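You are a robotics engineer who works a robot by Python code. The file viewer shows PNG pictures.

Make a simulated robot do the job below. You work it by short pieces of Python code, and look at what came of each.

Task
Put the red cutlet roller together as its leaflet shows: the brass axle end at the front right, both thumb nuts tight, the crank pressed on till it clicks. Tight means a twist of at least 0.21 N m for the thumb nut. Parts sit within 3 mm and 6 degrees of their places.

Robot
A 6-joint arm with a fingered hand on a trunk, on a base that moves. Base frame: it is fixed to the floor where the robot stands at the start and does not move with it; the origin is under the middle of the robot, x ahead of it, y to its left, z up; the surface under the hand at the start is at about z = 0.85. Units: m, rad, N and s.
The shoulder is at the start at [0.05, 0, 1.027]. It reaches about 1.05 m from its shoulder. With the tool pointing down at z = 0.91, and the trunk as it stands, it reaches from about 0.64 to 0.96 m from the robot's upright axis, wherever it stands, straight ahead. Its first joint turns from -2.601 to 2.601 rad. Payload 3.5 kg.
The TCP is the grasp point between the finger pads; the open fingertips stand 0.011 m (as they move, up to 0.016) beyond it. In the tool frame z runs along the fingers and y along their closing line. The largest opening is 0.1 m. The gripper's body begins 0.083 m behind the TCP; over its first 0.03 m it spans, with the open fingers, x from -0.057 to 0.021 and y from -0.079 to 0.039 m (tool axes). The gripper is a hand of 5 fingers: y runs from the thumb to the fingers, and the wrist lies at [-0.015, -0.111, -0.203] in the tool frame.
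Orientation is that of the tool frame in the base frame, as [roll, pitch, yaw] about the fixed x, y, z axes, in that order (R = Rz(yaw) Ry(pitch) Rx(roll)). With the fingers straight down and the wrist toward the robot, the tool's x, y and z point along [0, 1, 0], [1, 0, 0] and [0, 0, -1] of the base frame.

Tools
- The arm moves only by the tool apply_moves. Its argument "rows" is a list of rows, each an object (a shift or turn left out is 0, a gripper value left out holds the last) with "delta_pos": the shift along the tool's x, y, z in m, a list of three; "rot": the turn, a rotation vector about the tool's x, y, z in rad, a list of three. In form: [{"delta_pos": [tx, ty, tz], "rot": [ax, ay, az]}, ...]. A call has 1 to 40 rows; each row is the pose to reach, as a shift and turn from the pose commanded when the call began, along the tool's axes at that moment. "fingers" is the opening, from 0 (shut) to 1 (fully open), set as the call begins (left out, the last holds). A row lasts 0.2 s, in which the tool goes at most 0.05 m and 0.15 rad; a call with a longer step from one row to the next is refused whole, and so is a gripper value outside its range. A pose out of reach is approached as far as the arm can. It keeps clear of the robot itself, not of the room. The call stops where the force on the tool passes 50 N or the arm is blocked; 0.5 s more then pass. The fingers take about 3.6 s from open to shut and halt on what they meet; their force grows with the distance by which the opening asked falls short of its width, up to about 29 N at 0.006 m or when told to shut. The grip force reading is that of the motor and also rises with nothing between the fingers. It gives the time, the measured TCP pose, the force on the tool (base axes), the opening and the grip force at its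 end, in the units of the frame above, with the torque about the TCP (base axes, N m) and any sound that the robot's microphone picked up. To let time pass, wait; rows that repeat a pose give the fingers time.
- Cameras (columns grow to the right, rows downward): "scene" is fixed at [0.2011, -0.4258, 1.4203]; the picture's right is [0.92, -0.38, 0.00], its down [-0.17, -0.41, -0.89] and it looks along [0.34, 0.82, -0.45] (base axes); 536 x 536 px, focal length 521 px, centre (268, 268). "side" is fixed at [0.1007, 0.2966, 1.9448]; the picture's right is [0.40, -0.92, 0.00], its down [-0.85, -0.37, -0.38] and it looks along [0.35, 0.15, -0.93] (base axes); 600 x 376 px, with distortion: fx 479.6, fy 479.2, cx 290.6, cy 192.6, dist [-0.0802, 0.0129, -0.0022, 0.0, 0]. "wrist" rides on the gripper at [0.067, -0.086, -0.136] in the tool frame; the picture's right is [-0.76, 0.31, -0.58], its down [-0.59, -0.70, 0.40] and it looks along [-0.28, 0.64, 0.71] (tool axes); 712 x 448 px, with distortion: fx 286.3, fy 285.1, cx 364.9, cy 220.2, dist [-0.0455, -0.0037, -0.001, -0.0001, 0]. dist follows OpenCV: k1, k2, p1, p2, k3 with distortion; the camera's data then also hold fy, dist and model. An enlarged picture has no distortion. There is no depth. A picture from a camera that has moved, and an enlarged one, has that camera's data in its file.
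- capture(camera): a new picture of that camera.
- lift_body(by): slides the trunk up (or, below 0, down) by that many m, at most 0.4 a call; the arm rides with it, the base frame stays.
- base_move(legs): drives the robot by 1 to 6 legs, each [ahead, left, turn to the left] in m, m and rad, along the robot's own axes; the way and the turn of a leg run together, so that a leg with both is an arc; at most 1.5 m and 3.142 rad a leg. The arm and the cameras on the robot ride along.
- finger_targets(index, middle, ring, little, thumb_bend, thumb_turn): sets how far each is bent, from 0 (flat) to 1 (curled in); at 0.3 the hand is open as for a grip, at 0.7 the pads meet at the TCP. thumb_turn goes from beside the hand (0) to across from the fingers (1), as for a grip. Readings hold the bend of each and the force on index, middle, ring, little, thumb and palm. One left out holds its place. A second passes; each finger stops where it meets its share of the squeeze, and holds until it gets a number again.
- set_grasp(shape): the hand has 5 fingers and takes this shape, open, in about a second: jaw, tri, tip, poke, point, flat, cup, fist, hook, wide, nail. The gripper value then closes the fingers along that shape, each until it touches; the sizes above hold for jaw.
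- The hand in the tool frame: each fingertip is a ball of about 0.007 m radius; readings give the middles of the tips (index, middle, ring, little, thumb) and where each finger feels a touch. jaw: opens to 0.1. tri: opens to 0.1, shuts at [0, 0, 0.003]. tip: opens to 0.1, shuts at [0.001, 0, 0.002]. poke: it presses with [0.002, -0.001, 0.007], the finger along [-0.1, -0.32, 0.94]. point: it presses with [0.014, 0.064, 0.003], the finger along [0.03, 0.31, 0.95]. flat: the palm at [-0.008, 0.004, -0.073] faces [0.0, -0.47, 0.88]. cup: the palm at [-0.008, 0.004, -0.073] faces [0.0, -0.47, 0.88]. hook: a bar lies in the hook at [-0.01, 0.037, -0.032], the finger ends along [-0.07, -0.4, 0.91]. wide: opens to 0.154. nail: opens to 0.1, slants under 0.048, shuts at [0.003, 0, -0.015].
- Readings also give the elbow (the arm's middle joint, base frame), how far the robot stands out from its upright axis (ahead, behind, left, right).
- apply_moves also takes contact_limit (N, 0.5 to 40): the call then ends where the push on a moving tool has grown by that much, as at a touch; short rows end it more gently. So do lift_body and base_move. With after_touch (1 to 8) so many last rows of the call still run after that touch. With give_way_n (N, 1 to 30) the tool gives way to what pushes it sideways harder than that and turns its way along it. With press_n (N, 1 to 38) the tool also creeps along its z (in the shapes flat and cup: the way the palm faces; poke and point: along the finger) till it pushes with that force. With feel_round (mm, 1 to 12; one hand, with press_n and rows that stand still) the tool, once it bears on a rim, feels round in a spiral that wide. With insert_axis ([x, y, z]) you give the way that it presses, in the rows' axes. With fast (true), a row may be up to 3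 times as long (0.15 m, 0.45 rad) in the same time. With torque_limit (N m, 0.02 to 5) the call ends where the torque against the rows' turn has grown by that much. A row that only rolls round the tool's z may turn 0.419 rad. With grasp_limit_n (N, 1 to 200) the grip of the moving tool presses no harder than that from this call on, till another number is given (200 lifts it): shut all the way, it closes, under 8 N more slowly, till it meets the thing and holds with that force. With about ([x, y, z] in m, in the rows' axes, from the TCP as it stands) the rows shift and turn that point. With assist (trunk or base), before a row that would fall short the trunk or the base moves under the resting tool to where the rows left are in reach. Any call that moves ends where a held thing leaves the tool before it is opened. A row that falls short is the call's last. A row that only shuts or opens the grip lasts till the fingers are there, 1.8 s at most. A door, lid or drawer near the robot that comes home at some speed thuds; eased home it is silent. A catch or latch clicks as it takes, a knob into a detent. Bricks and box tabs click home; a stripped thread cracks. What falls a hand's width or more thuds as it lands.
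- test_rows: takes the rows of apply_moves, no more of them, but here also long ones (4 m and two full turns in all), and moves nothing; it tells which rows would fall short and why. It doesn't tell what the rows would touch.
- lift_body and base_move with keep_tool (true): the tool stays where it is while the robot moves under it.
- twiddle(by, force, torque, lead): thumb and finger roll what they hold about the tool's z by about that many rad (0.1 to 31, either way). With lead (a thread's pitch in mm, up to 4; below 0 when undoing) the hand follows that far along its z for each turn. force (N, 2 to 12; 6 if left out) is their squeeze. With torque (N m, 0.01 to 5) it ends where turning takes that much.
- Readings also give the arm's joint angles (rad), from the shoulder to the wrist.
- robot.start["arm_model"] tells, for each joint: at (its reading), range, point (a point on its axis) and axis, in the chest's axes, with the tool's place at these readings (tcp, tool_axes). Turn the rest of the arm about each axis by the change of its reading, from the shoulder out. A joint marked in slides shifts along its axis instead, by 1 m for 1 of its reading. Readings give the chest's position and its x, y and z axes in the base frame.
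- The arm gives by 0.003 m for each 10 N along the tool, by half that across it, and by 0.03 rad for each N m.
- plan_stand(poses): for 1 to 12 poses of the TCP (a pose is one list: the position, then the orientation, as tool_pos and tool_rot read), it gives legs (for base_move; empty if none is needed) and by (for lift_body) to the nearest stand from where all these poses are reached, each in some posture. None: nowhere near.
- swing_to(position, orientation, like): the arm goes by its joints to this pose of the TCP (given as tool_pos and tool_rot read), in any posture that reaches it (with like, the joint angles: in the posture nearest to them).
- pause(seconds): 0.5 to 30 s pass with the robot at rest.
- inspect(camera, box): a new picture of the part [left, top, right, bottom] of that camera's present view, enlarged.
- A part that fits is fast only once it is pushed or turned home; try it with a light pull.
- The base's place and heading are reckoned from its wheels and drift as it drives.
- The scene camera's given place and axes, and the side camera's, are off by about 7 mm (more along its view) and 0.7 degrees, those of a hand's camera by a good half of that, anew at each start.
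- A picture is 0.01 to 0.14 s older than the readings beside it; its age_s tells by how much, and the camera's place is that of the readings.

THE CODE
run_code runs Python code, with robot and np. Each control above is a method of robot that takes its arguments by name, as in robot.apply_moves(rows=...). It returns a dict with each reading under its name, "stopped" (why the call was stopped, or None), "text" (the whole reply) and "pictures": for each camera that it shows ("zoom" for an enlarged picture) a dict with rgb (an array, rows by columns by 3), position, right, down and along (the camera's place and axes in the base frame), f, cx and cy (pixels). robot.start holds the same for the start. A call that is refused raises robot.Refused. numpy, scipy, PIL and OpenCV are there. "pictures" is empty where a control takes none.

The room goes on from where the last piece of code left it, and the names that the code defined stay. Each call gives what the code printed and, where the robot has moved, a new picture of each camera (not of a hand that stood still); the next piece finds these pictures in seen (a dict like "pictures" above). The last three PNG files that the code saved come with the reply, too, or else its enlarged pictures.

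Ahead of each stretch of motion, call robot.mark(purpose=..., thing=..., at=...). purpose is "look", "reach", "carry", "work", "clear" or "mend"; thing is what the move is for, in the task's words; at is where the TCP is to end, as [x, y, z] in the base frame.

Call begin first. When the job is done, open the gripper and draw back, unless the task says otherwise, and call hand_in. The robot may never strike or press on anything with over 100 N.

Request:
begin()

```text
The code runs in /workdir/runs/start0.
time_s: 0.0
tool_pos: [0.1914, 0.591, 1.117]
tool_rot: [3.141, 0.0, 1.571]
force: [0.4, -0.2, -0.3]
wrist_torque: [0.0, 0.0, 0.0]
opening: 0.1
grasp_force: 0.1
shape: jaw
bend: [0.3, 0.3, 0.3, 0.3, 0.3, 0.98]
finger forces: [0.0, 0.1, 0.1, 0.0, 0.1, 0.0]
fingertips: [[0.0052, 0.0544, 0.0002], [-0.0115, 0.0572, 0.004], [-0.028, 0.057, 0.0007], [-0.0427, 0.0531, -0.0211], [0.0005, -0.0579, 0.003]]
joint angles: [-1.513, 2.046, 0.0, 0.164, -0.689, -1.911, 1.232]
elbow: [0.0792, 0.4825, 1.2769]
trunk travel left (down, up): [-0.522, 0.188]
robot x, y, heading: [-0.0019, 0.0009, 0.003]
stands out: [0.31, 0.31, 0.674, 0.31]
chest position: [-0.0002, 0.0012, 1.0261]
chest axes: [[1.0, 0.0, 0.0017], [0.0, 1.0, -0.0019], [-0.0017, 0.0019, 1.0]]
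at 0 s; pictures: scene, wrist, side
```

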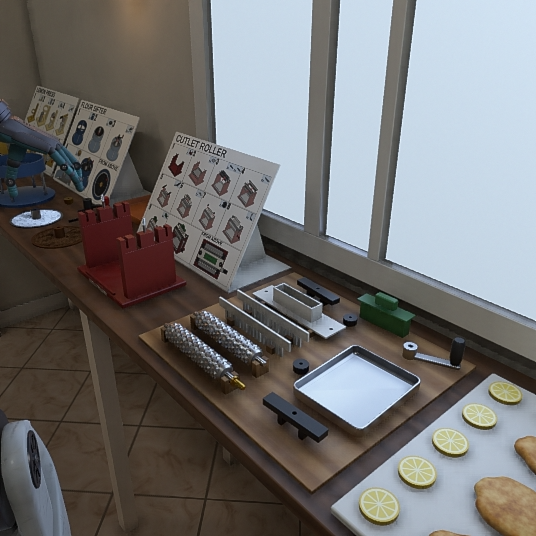

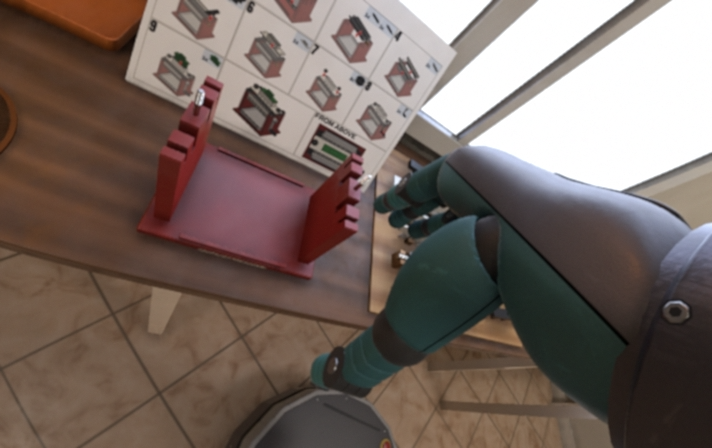

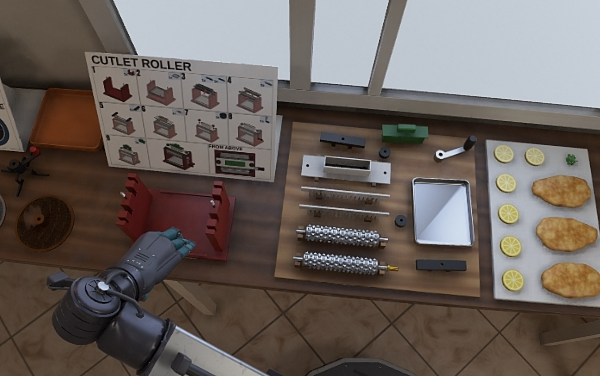

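```python
print(robot.start.keys())
print(robot.start['arm_model'])
for k,v in robot.start['pictures'].items():
    print(k,{a:b for a,b in v.items() if a!='rgb'})
r=robot.inspect(camera='side',box=[80,45,290,190])
print(r['text'])
print({a:b for a,b in r['pictures']['zoom'].items() if a!='rgb'}, r['pictures']['zoom']['rgb'].shape)
```

```text
dict_keys(['stopped', 'text', 'time_s', 'tool_pos', 'tool_rot', 'force', 'wrist_torque', 'opening', 'grasp_force', 'shape', 'bend', 'finger forces', 'fingertips', 'joint angles', 'elbow', 'trunk travel left (down, up)', 'robot x, y, heading', 'stands out', 'chest position', 'chest axes', 'pictures', 'arm_model'])
{'at': [-1.5139, 2.04465, 0.0, 0.16389, -0.6901, -1.91079, 1.2315], 'range': [[-2.56563, 2.56563], [0.66323, 2.40855], [0.0, 0.0], [0.0, 0.33161], [-2.86234, 2.86234], [-2.00713, 2.00713], [-3.00197, 3.00197]], 'point': [[0.0515, -0.0017, -0.1298], [0.0518, -0.002, 0.0002], [0.0703, 0.3175, 0.1651], [0.0797, 0.4807, 0.2493], [0.0797, 0.4807, 0.2493], [0.0849, 0.5695, 0.2951], [0.1239, 0.5696, 0.2431]], 'axis': [[-0.0017, 0.0019, -1.0], [0.9984, -0.0569, -0.0018], [0.0, 0.0, 0.0], [0.0514, 0.8875, 0.458], [0.0514, 0.8875, 0.458], [0.7543, -0.3351, 0.5645], [0.5999, 0.0024, -0.8001]], 'slides': [False, False, False, True, False, False, False], 'tcp': [0.1956, 0.5851, 0.092], 'tool_axes': [[0.0005, 1.0, 0.0034], [1.0, -0.0005, -0.0024], [-0.0024, 0.0034, -1.0]]}
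scene {'position': array([ 0.2011, -0.4258,  1.4203]), 'right': array([ 0.923 , -0.3847,  0.    ]), 'down': array([-0.1727, -0.4145, -0.8935]), 'along': array([ 0.3438,  0.8248, -0.449 ]), 'f': 521.3, 'cx': 268.0, 'cy': 268.0, 'age_s': 0.081}
wrist {'position': array([0.1061, 0.657 , 1.2519]), 'right': array([ 0.3055, -0.7574,  0.5771]), 'down': array([-0.7034, -0.588 , -0.3993]), 'along': array([ 0.6418, -0.284 , -0.7125]), 'f': 286.3, 'cx': 364.9, 'cy': 220.2, 'fy': 285.1, 'dist': array([-0.0455, -0.0037, -0.001 , -0.0001,  0.    ]), 'model': 'radial', 'age_s': 0.016}
side {'position': array([0.1007, 0.2966, 1.9448]), 'right': array([ 0.3962, -0.9181,  0.    ]), 'down': array([-0.8496, -0.3667, -0.379 ]), 'along': array([ 0.348 ,  0.1502, -0.9254]), 'f': 479.6, 'cx': 290.6, 'cy': 192.6, 'fy': 479.2, 'dist': array([-0.0802,  0.0129, -0.0022,  0.    ,  0.    ]), 'model': 'radial', 'age_s': 0.113}
2.54 times; it has an f, cx and cy of its own
{'position': array([0.1007, 0.2966, 1.9448]), 'right': array([ 0.3962, -0.9181,  0.    ]), 'down': array([-0.8496, -0.3667, -0.379 ]), 'along': array([ 0.348 ,  0.1502, -0.9254]), 'f': 1218.4, 'cx': 574.0, 'cy': 382.6, 'age_s': 0.113} (377, 600, 3)
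at 0 s; pictures: 002_zoom.png
```

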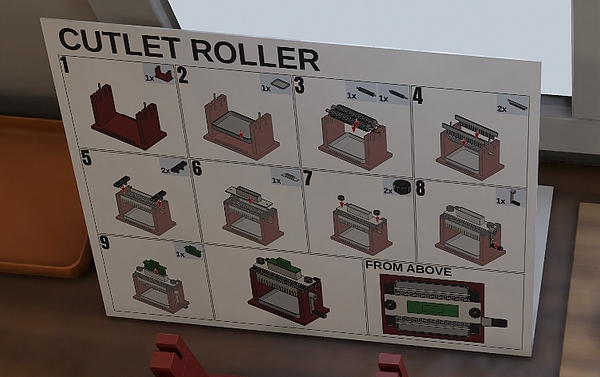

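```python
from PIL import Image
import cv2
def zoom(cam,box):
    r=robot.inspect(camera=cam,box=[float(b) for b in box])
    return r['pictures']['zoom']
def save(im,name,s=1):
    if isinstance(im,dict): im=im['rgb']
    im=np.asarray(im).astype(np.uint8)
    if s!=1: im=cv2.resize(im,None,fx=s,fy=s,interpolation=cv2.INTER_CUBIC)
    Image.fromarray(im).save(name)
a=zoom('side',[88,62,188,112]);b=zoom('side',[180,68,280,118]);c=zoom('side',[92,100,192,145]);d=zoom('side',[180,104,280,150])
e=zoom('side',[98,132,198,178]);f=zoom('side',[180,138,280,184])
save(np.vstack([a['rgb'],b['rgb']]),'a.png',1.8)
save(np.vstack([c['rgb'],d['rgb']]),'b.png',1.8)
save(np.vstack([e['rgb'],f['rgb']]),'c.png',1.8)
print(a['f'])
```

```text
2784.9
at 0 s; pictures: a.png, b.png, c.png
```

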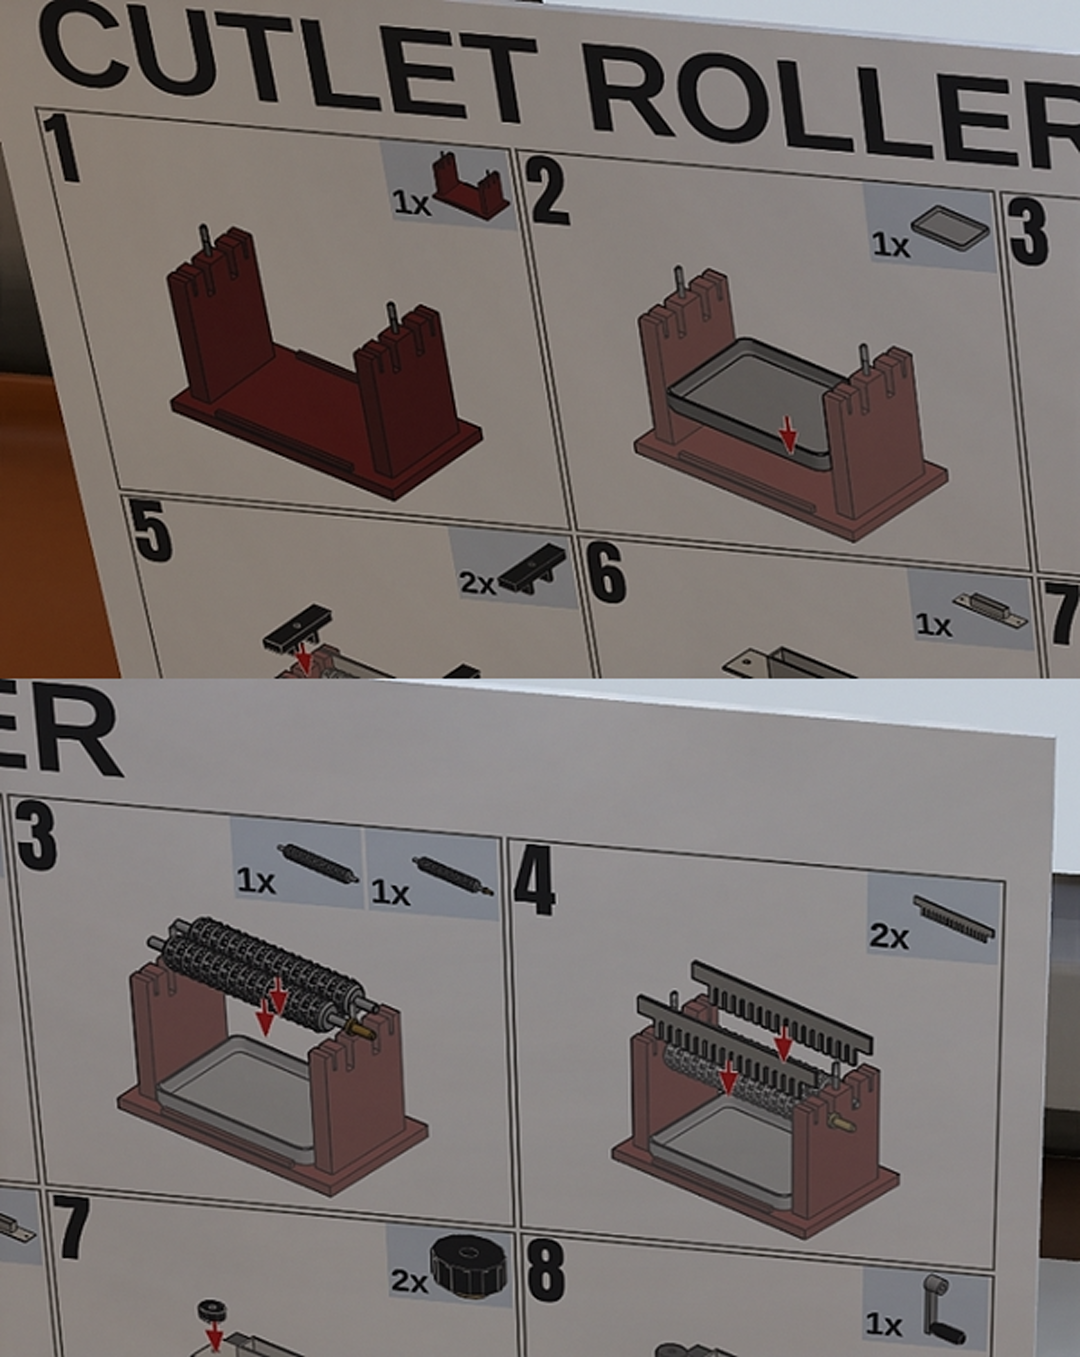

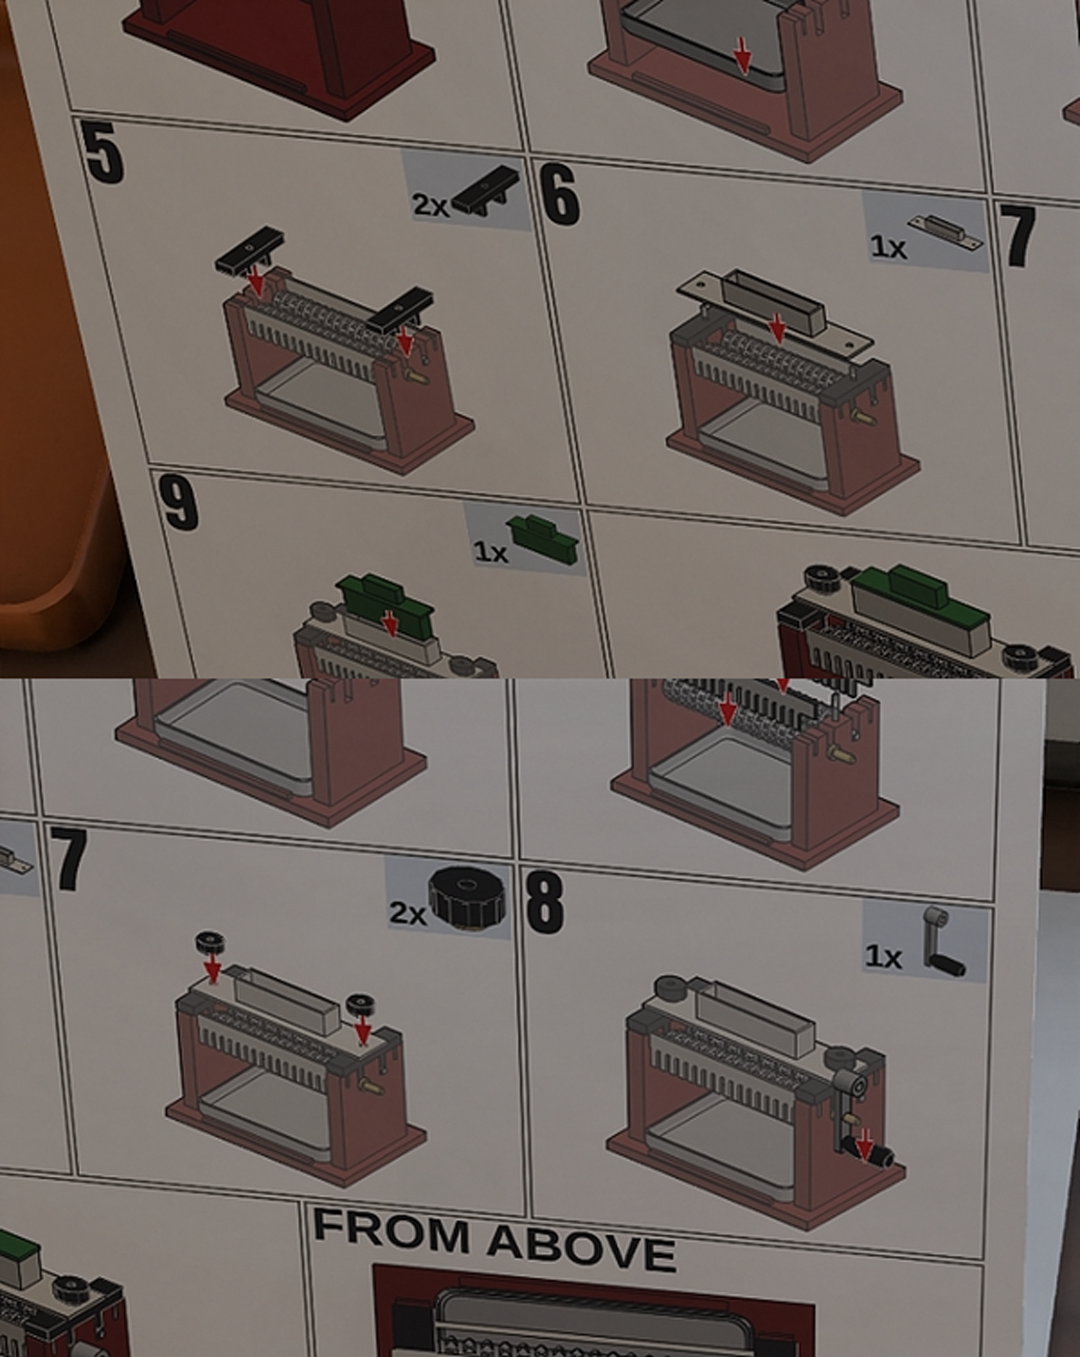

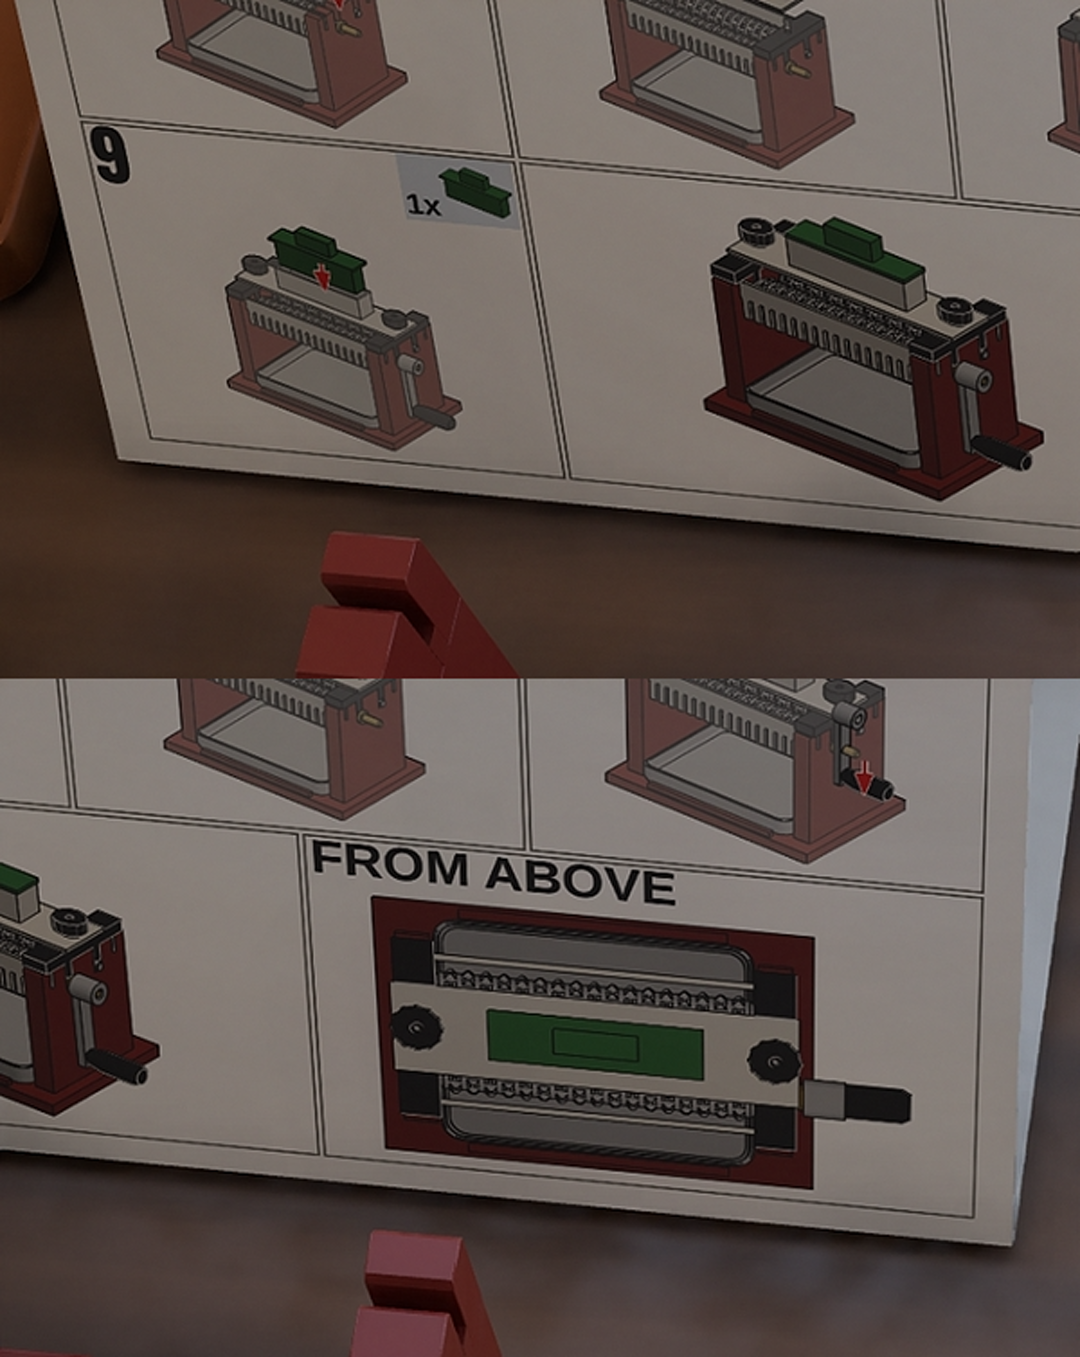

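```python
Z={}
Z['s_parts']=zoom('side',[270,110,490,300])
Z['c_parts']=zoom('scene',[140,230,480,500])
Z['s_frame']=zoom('side',[105,165,250,270])
Z['c_frame']=zoom('scene',[65,185,195,315])
save(Z['s_parts'],'a.png',2);save(Z['c_parts'],'b.png',2);save(Z['c_frame'],'c.png',2)
for k in Z: print(k,Z[k]['f'],Z[k]['cx'],Z[k]['cy'],Z[k]['rgb'].shape)
```

```text
s_parts 933.0 122.3 162.8 (377, 600, 3)
c_parts 821.8 201.8 115.1 (536, 536, 3)
s_frame 1694.0 704.3 98.0 (377, 600, 3)
c_frame 2149.4 837.0 342.2 (536, 536, 3)
at 0 s; pictures: a.png, b.png, c.png
```

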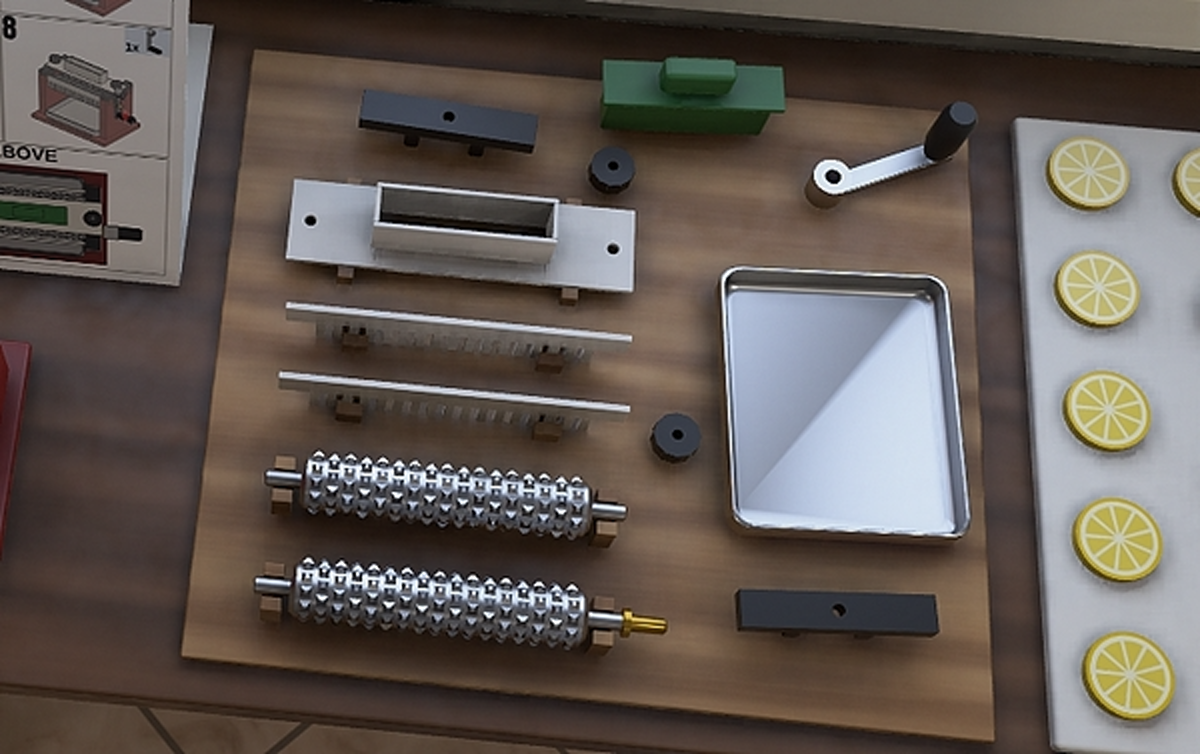

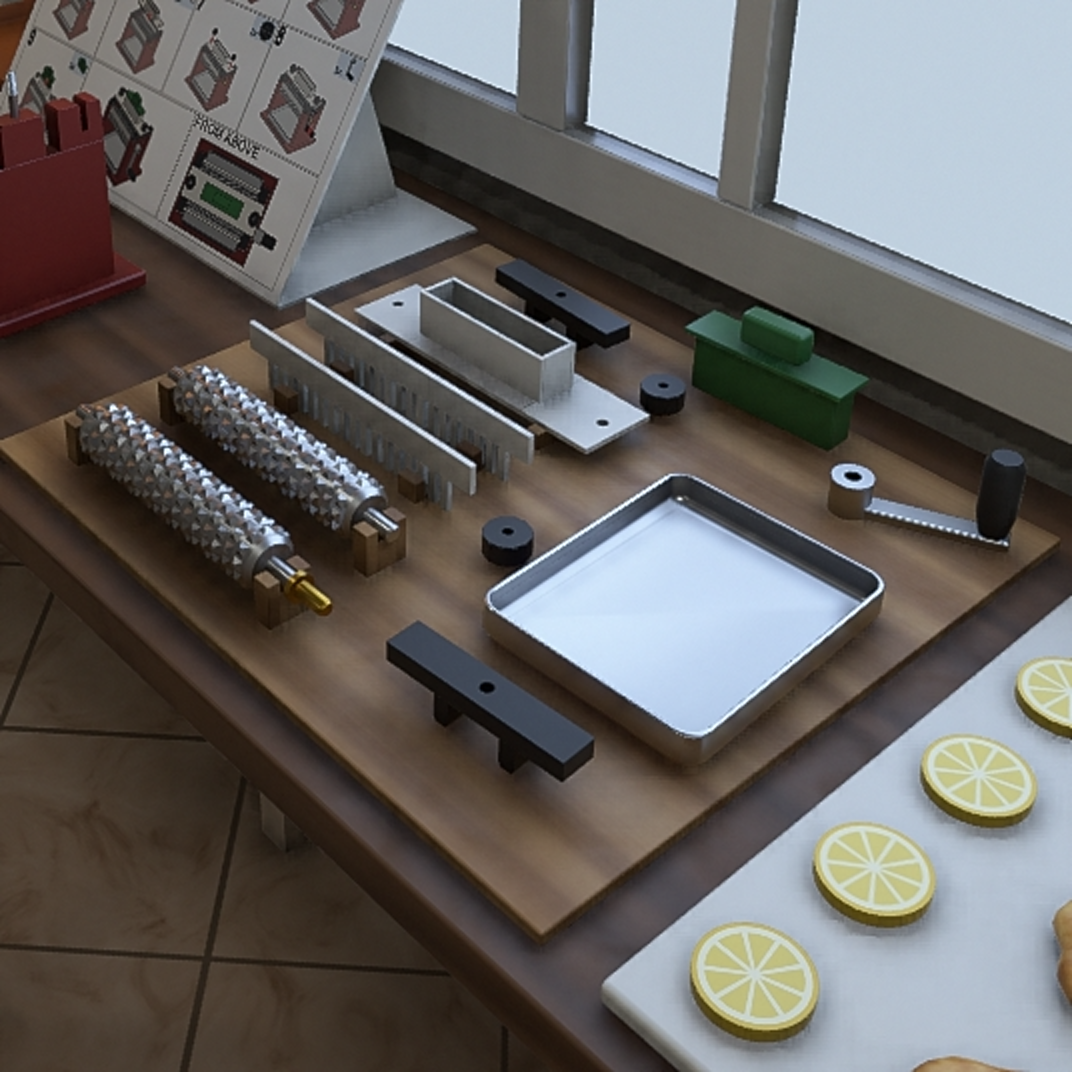

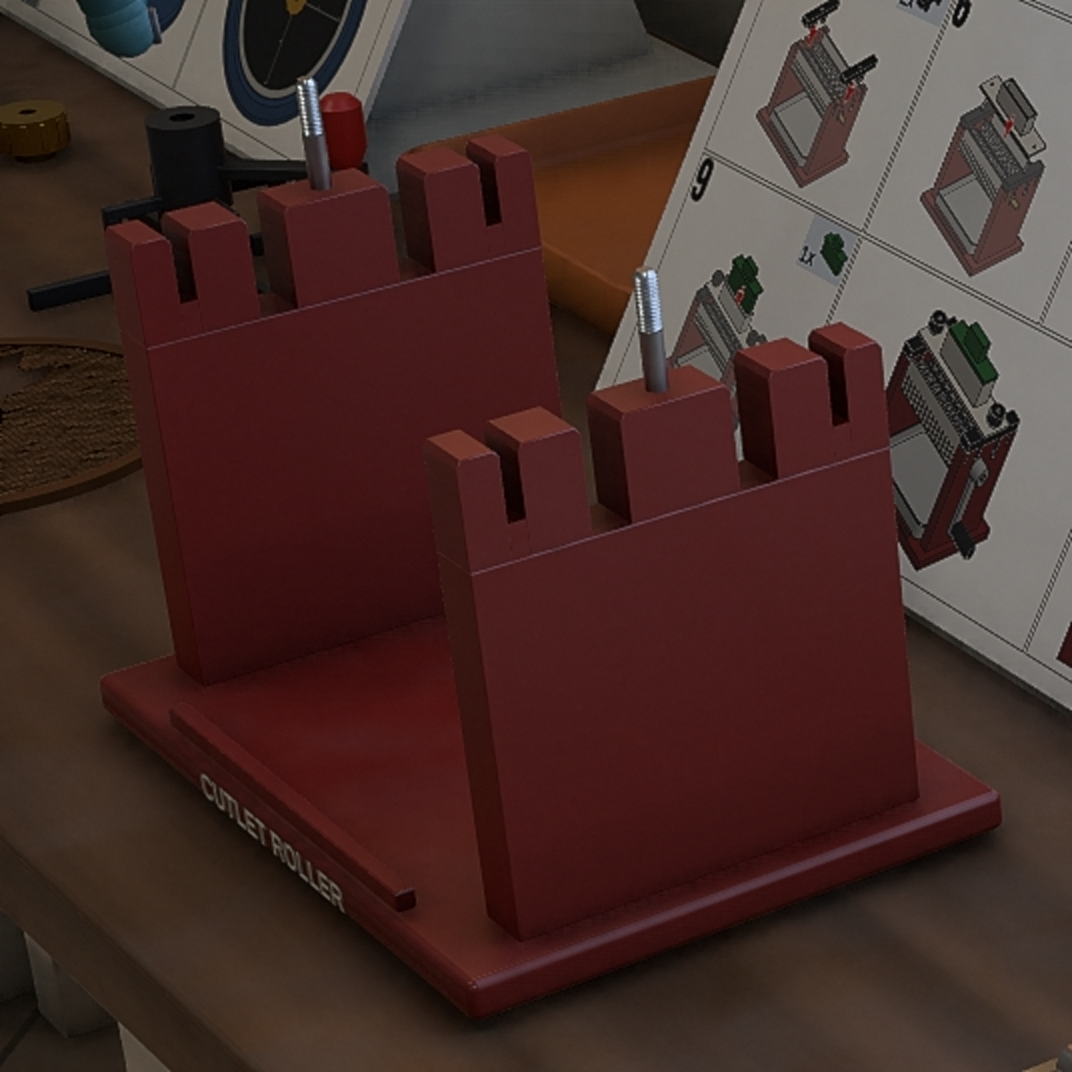

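```python
from scipy.spatial.transform import Rotation as Rot
from scipy.optimize import least_squares
np.set_printoptions(precision=4,suppress=True,linewidth=160)
def camR(c):
    M=np.array([c['right'],c['down'],c['along']]).T
    u,s,vt=np.linalg.svd(M); return u@vt
def nrm(c,uv):
    uv=np.array(uv,float)
    if c.get('dist') is not None:
        K=np.array([[c['f'],0,c['cx']],[0,c.get('fy',c['f']),c['cy']],[0,0,1]])
        p=cv2.undistortPointsIter(uv.reshape(1,1,2),K,np.array(c['dist'],float),None,None,(3,100,1e-10)).ravel()
        return p
    return np.array([(uv[0]-c['cx'])/c['f'],(uv[1]-c['cy'])/c['f']])
def ray0(c,uv):
    n=nrm(c,uv); d=camR(c)@np.array([n[0],n[1],1.]); return np.array(c['position'],float),d/np.linalg.norm(d)
def tri_rays(rs):
    A=np.zeros((3,3));b=np.zeros(3)
    for o,d in rs:
        M=np.eye(3)-np.outer(d,d);A+=M;b+=M@o
    p=np.linalg.solve(A,b)
    return p,[np.linalg.norm(np.cross(p-o,d)) for o,d in rs]
pts={'boardFL':((181,656),(0,442)),'boardFR':((994,740),(541,936)),'boardBL':((254,49),(487,243)),'boardBR':((966,112),(1060,540)),
'cap1':((839,610),(487,687)),'cap2':((449,116),(561,294)),'nut1':((678,434),(507,531)),'nut2':((612,165),(663,385)),'crank':((833,177),(853,475)),
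'holeL':((310,220),(398,303)),'holeR':((613,248),(602,422)),'brass':((667,626),(327,607)),'handle':((963,115),(1007,458))}
for k,(a,b) in pts.items():
    p,e=tri_rays([ray0(Z['s_parts'],np.array(a)/2),ray0(Z['c_parts'],np.array(b)/2)]);print(k,p,np.array(e))
save(Z['s_frame'],'a.png',2)
Z['w_frame']=zoom('wrist',[120,60,400,290]); save(Z['w_frame'],'b.png',2)
print({a:b for a,b in Z['w_frame'].items() if a!='rgb'})
```

```text
boardFL [0.2972 0.423  0.8679] [0.0032 0.0032]
boardFR [ 0.434  -0.0211  0.8728] [0.0046 0.0046]
boardBL [0.6794 0.544  0.8716] [0.0079 0.0079]
boardBR [0.817  0.1024 0.8729] [0.0094 0.0094]
cap1 [0.4608 0.0875 0.9028] [0.005 0.005]
cap2 [0.6667 0.405  0.9024] [0.0079 0.0079]
nut1 [0.5289 0.2038 0.8899] [0.0063 0.0063]
nut2 [0.682  0.2993 0.8896] [0.0077 0.0077]
crank [0.7256 0.1699 0.8955] [0.0077 0.0077]
holeL [0.5729 0.4595 0.8869] [0.007 0.007]
holeR [0.6288 0.2796 0.8879] [0.0074 0.0074]
brass [0.4151 0.1732 0.8976] [0.0049 0.0049]
handle [0.7774 0.1135 0.9294] [0.0082 0.0082]
{'position': array([0.1061, 0.657 , 1.2519]), 'right': array([ 0.3055, -0.7574,  0.5771]), 'down': array([-0.7034, -0.588 , -0.3993]), 'along': array([ 0.6418, -0.284 , -0.7125]), 'f': 527.6, 'cx': 562.4, 'cy': 313.6, 'age_s': 0.016}
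at 0 s; pictures: a.png, b.png
```

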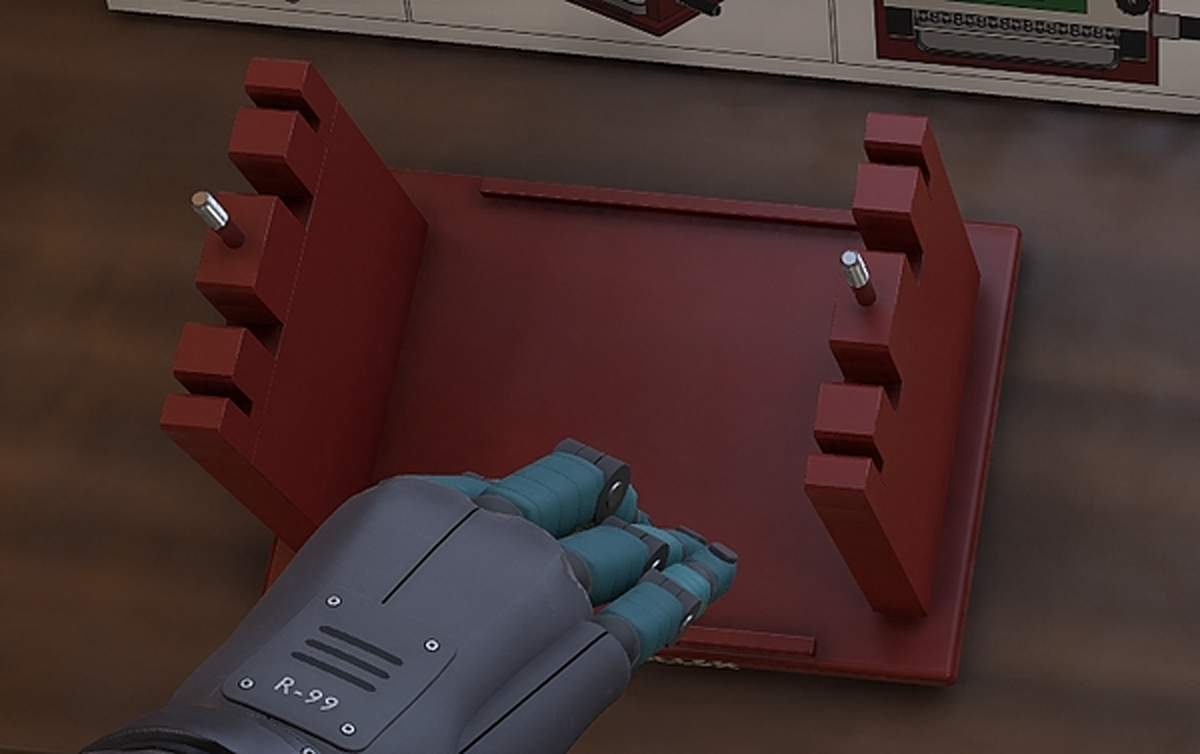

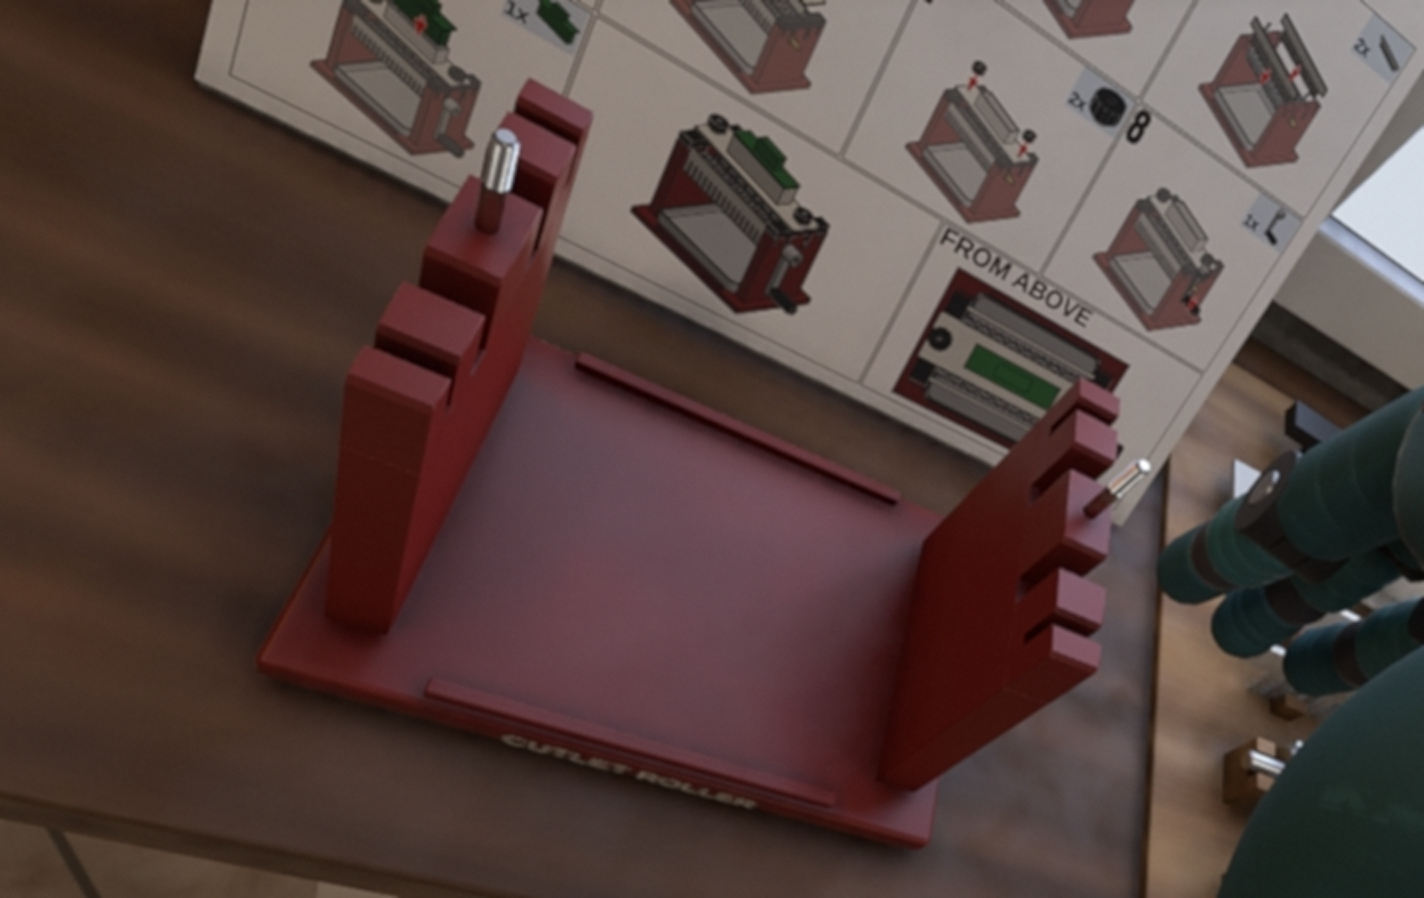

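```python
import time,pickle
def mosaic(cam,box,step,size,F):
    # virtual pinhole camera with focal F
    c0=robot.start['pictures'][cam]
    tiles=[]
    y=box[1]
    while True:
        x=box[0]
        while True:
            tiles.append(zoom(cam,[x,y,x+size[0],y+size[1]]))
            if x+size[0]>=box[2]:break
            x+=step[0]
        if y+size[1]>=box[3]:break
        y+=step[1]
    return tiles
t0=time.time()
z=zoom('side',[340,225,440,288]);print(z['f'],z['cx'],z['cy'],time.time()-t0);save(z,'a.png',2)
z=zoom('scene',[190,330,280,420]);print(z['f'],z['cx'],z['cy'],time.time()-t0);save(z,'b.png',2)
z=zoom('scene',[385,300,475,390]);print(z['f'],z['cx'],z['cy'],time.time()-t0);save(z,'c.png',2)
```

```text
2809.0 -287.8 -190.2 0.48770976066589355
3104.7 464.5 -369.2 1.3089184761047363
3104.7 -696.8 -190.6 2.193723201751709
at 0 s; pictures: a.png, b.png, c.png
```

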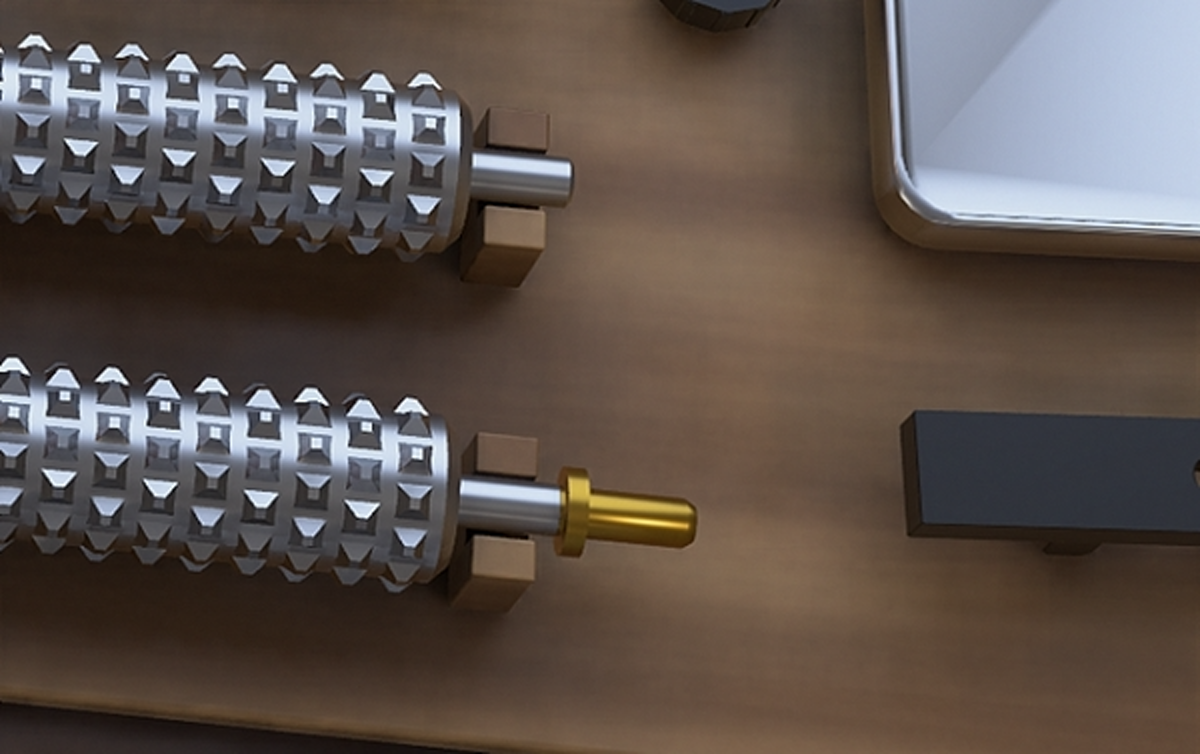

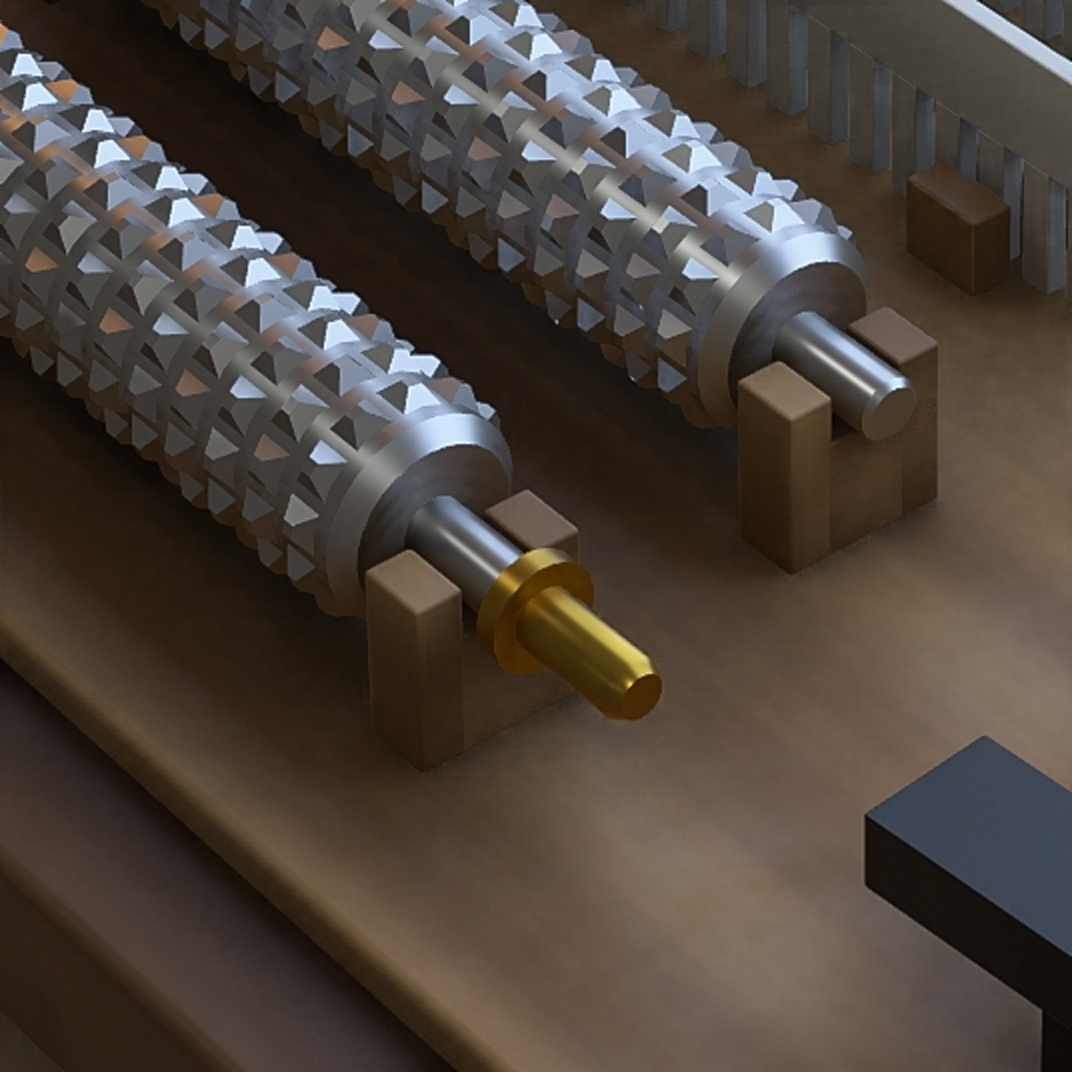

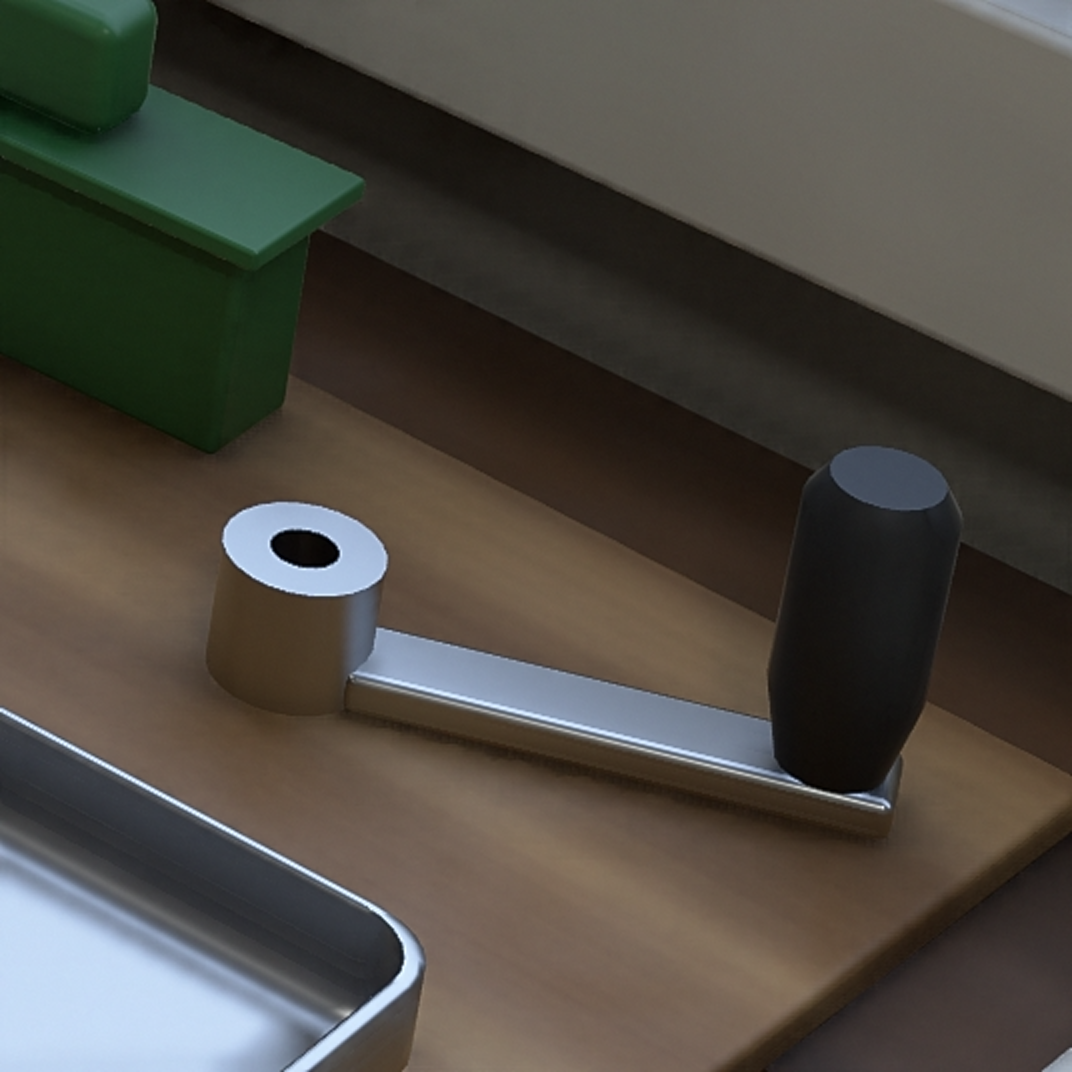

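```python
def stitch(tiles,F=3000.):
    lo=np.min([[-t['cx']/t['f'],-t['cy']/t['f']] for t in tiles],0)
    hi=np.max([[(t['rgb'].shape[1]-t['cx'])/t['f'],(t['rgb'].shape[0]-t['cy'])/t['f']] for t in tiles],0)
    W,H=np.ceil((hi-lo)*F).astype(int); cx,cy=-lo*F
    acc=np.zeros((H,W,3),np.float32);ws=np.zeros((H,W),np.float32)
    for t in tiles:
        s=F/t['f'];h,w=t['rgb'].shape[:2]
        M=np.array([[s,0,(0.5-t['cx'])*s+cx-0.5],[0,s,(0.5-t['cy'])*s+cy-0.5]])
        wt=np.minimum.outer(np.minimum(np.arange(h),np.arange(h)[::-1]),np.minimum(np.arange(w),np.arange(w)[::-1])).astype(np.float32)**2
        a=cv2.warpAffine(t['rgb'].astype(np.float32),M,(int(W),int(H)),flags=cv2.INTER_CUBIC,borderMode=cv2.BORDER_REPLICATE);b=cv2.warpAffine(wt,M,(int(W),int(H)))
        acc+=a*b[...,None];ws+=b
    out={k:tiles[0][k] for k in('position','right','down','along')}
    out.update(rgb=np.clip(acc/np.maximum(ws,1e-6)[...,None],0,255).astype(np.uint8),f=F,cx=cx,cy=cy)
    return out
def mosaic(cam,box,F=None,k=6):
    W,H={'side':(600,376),'scene':(536,536),'wrist':(712,448)}[cam]
    w,h=W/k,H/k
    nx=max(1,int(np.ceil((box[2]-box[0]-w)/(w*0.9)-1e-6))+1);ny=max(1,int(np.ceil((box[3]-box[1]-h)/(h*0.9)-1e-6))+1)
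    xs=np.linspace(box[0],box[2]-w,nx) if nx>1 else [(box[0]+box[2]-w)/2]
    ys=np.linspace(box[1],box[3]-h,ny) if ny>1 else [(box[1]+box[3]-h)/2]
    tiles=[]
    for y in ys:
        for x in xs:
            x=np.clip(x,0,W-w);y=np.clip(y,0,H-h)
            tiles.append(zoom(cam,[round(x),round(y),min(W,round(x)+round(w)),min(H,round(y)+round(h))]))
    m=stitch(tiles,F or {'side':500.,'scene':500.,'wrist':285.}[cam]*k);m['cam']=cam
    return m
M0={}
M0['side']=mosaic('side',[75,45,500,310])
M0['scene']=mosaic('scene',[0,100,490,500])
M0['wrist']=mosaic('wrist',[115,0,470,410],k=4)
for k in M0: print(k,M0[k]['rgb'].shape,M0[k]['cx'],M0[k]['cy'])
pickle.dump(M0,open('M0.pkl','wb'))
save(M0['side'],'a.png',0.5);save(M0['scene'],'b.png',0.45);save(M0['wrist'],'c.png',0.7)
```

```text
side (1697, 2721, 3) 1380.2571366310742 942.906951405535
scene (2302, 2820, 3) 1542.234679577016 966.8110587335966
wrist (1775, 1544, 3) 1096.9767677792431 955.3008014608907
at 0 s; pictures: a.png, b.png, c.png
```

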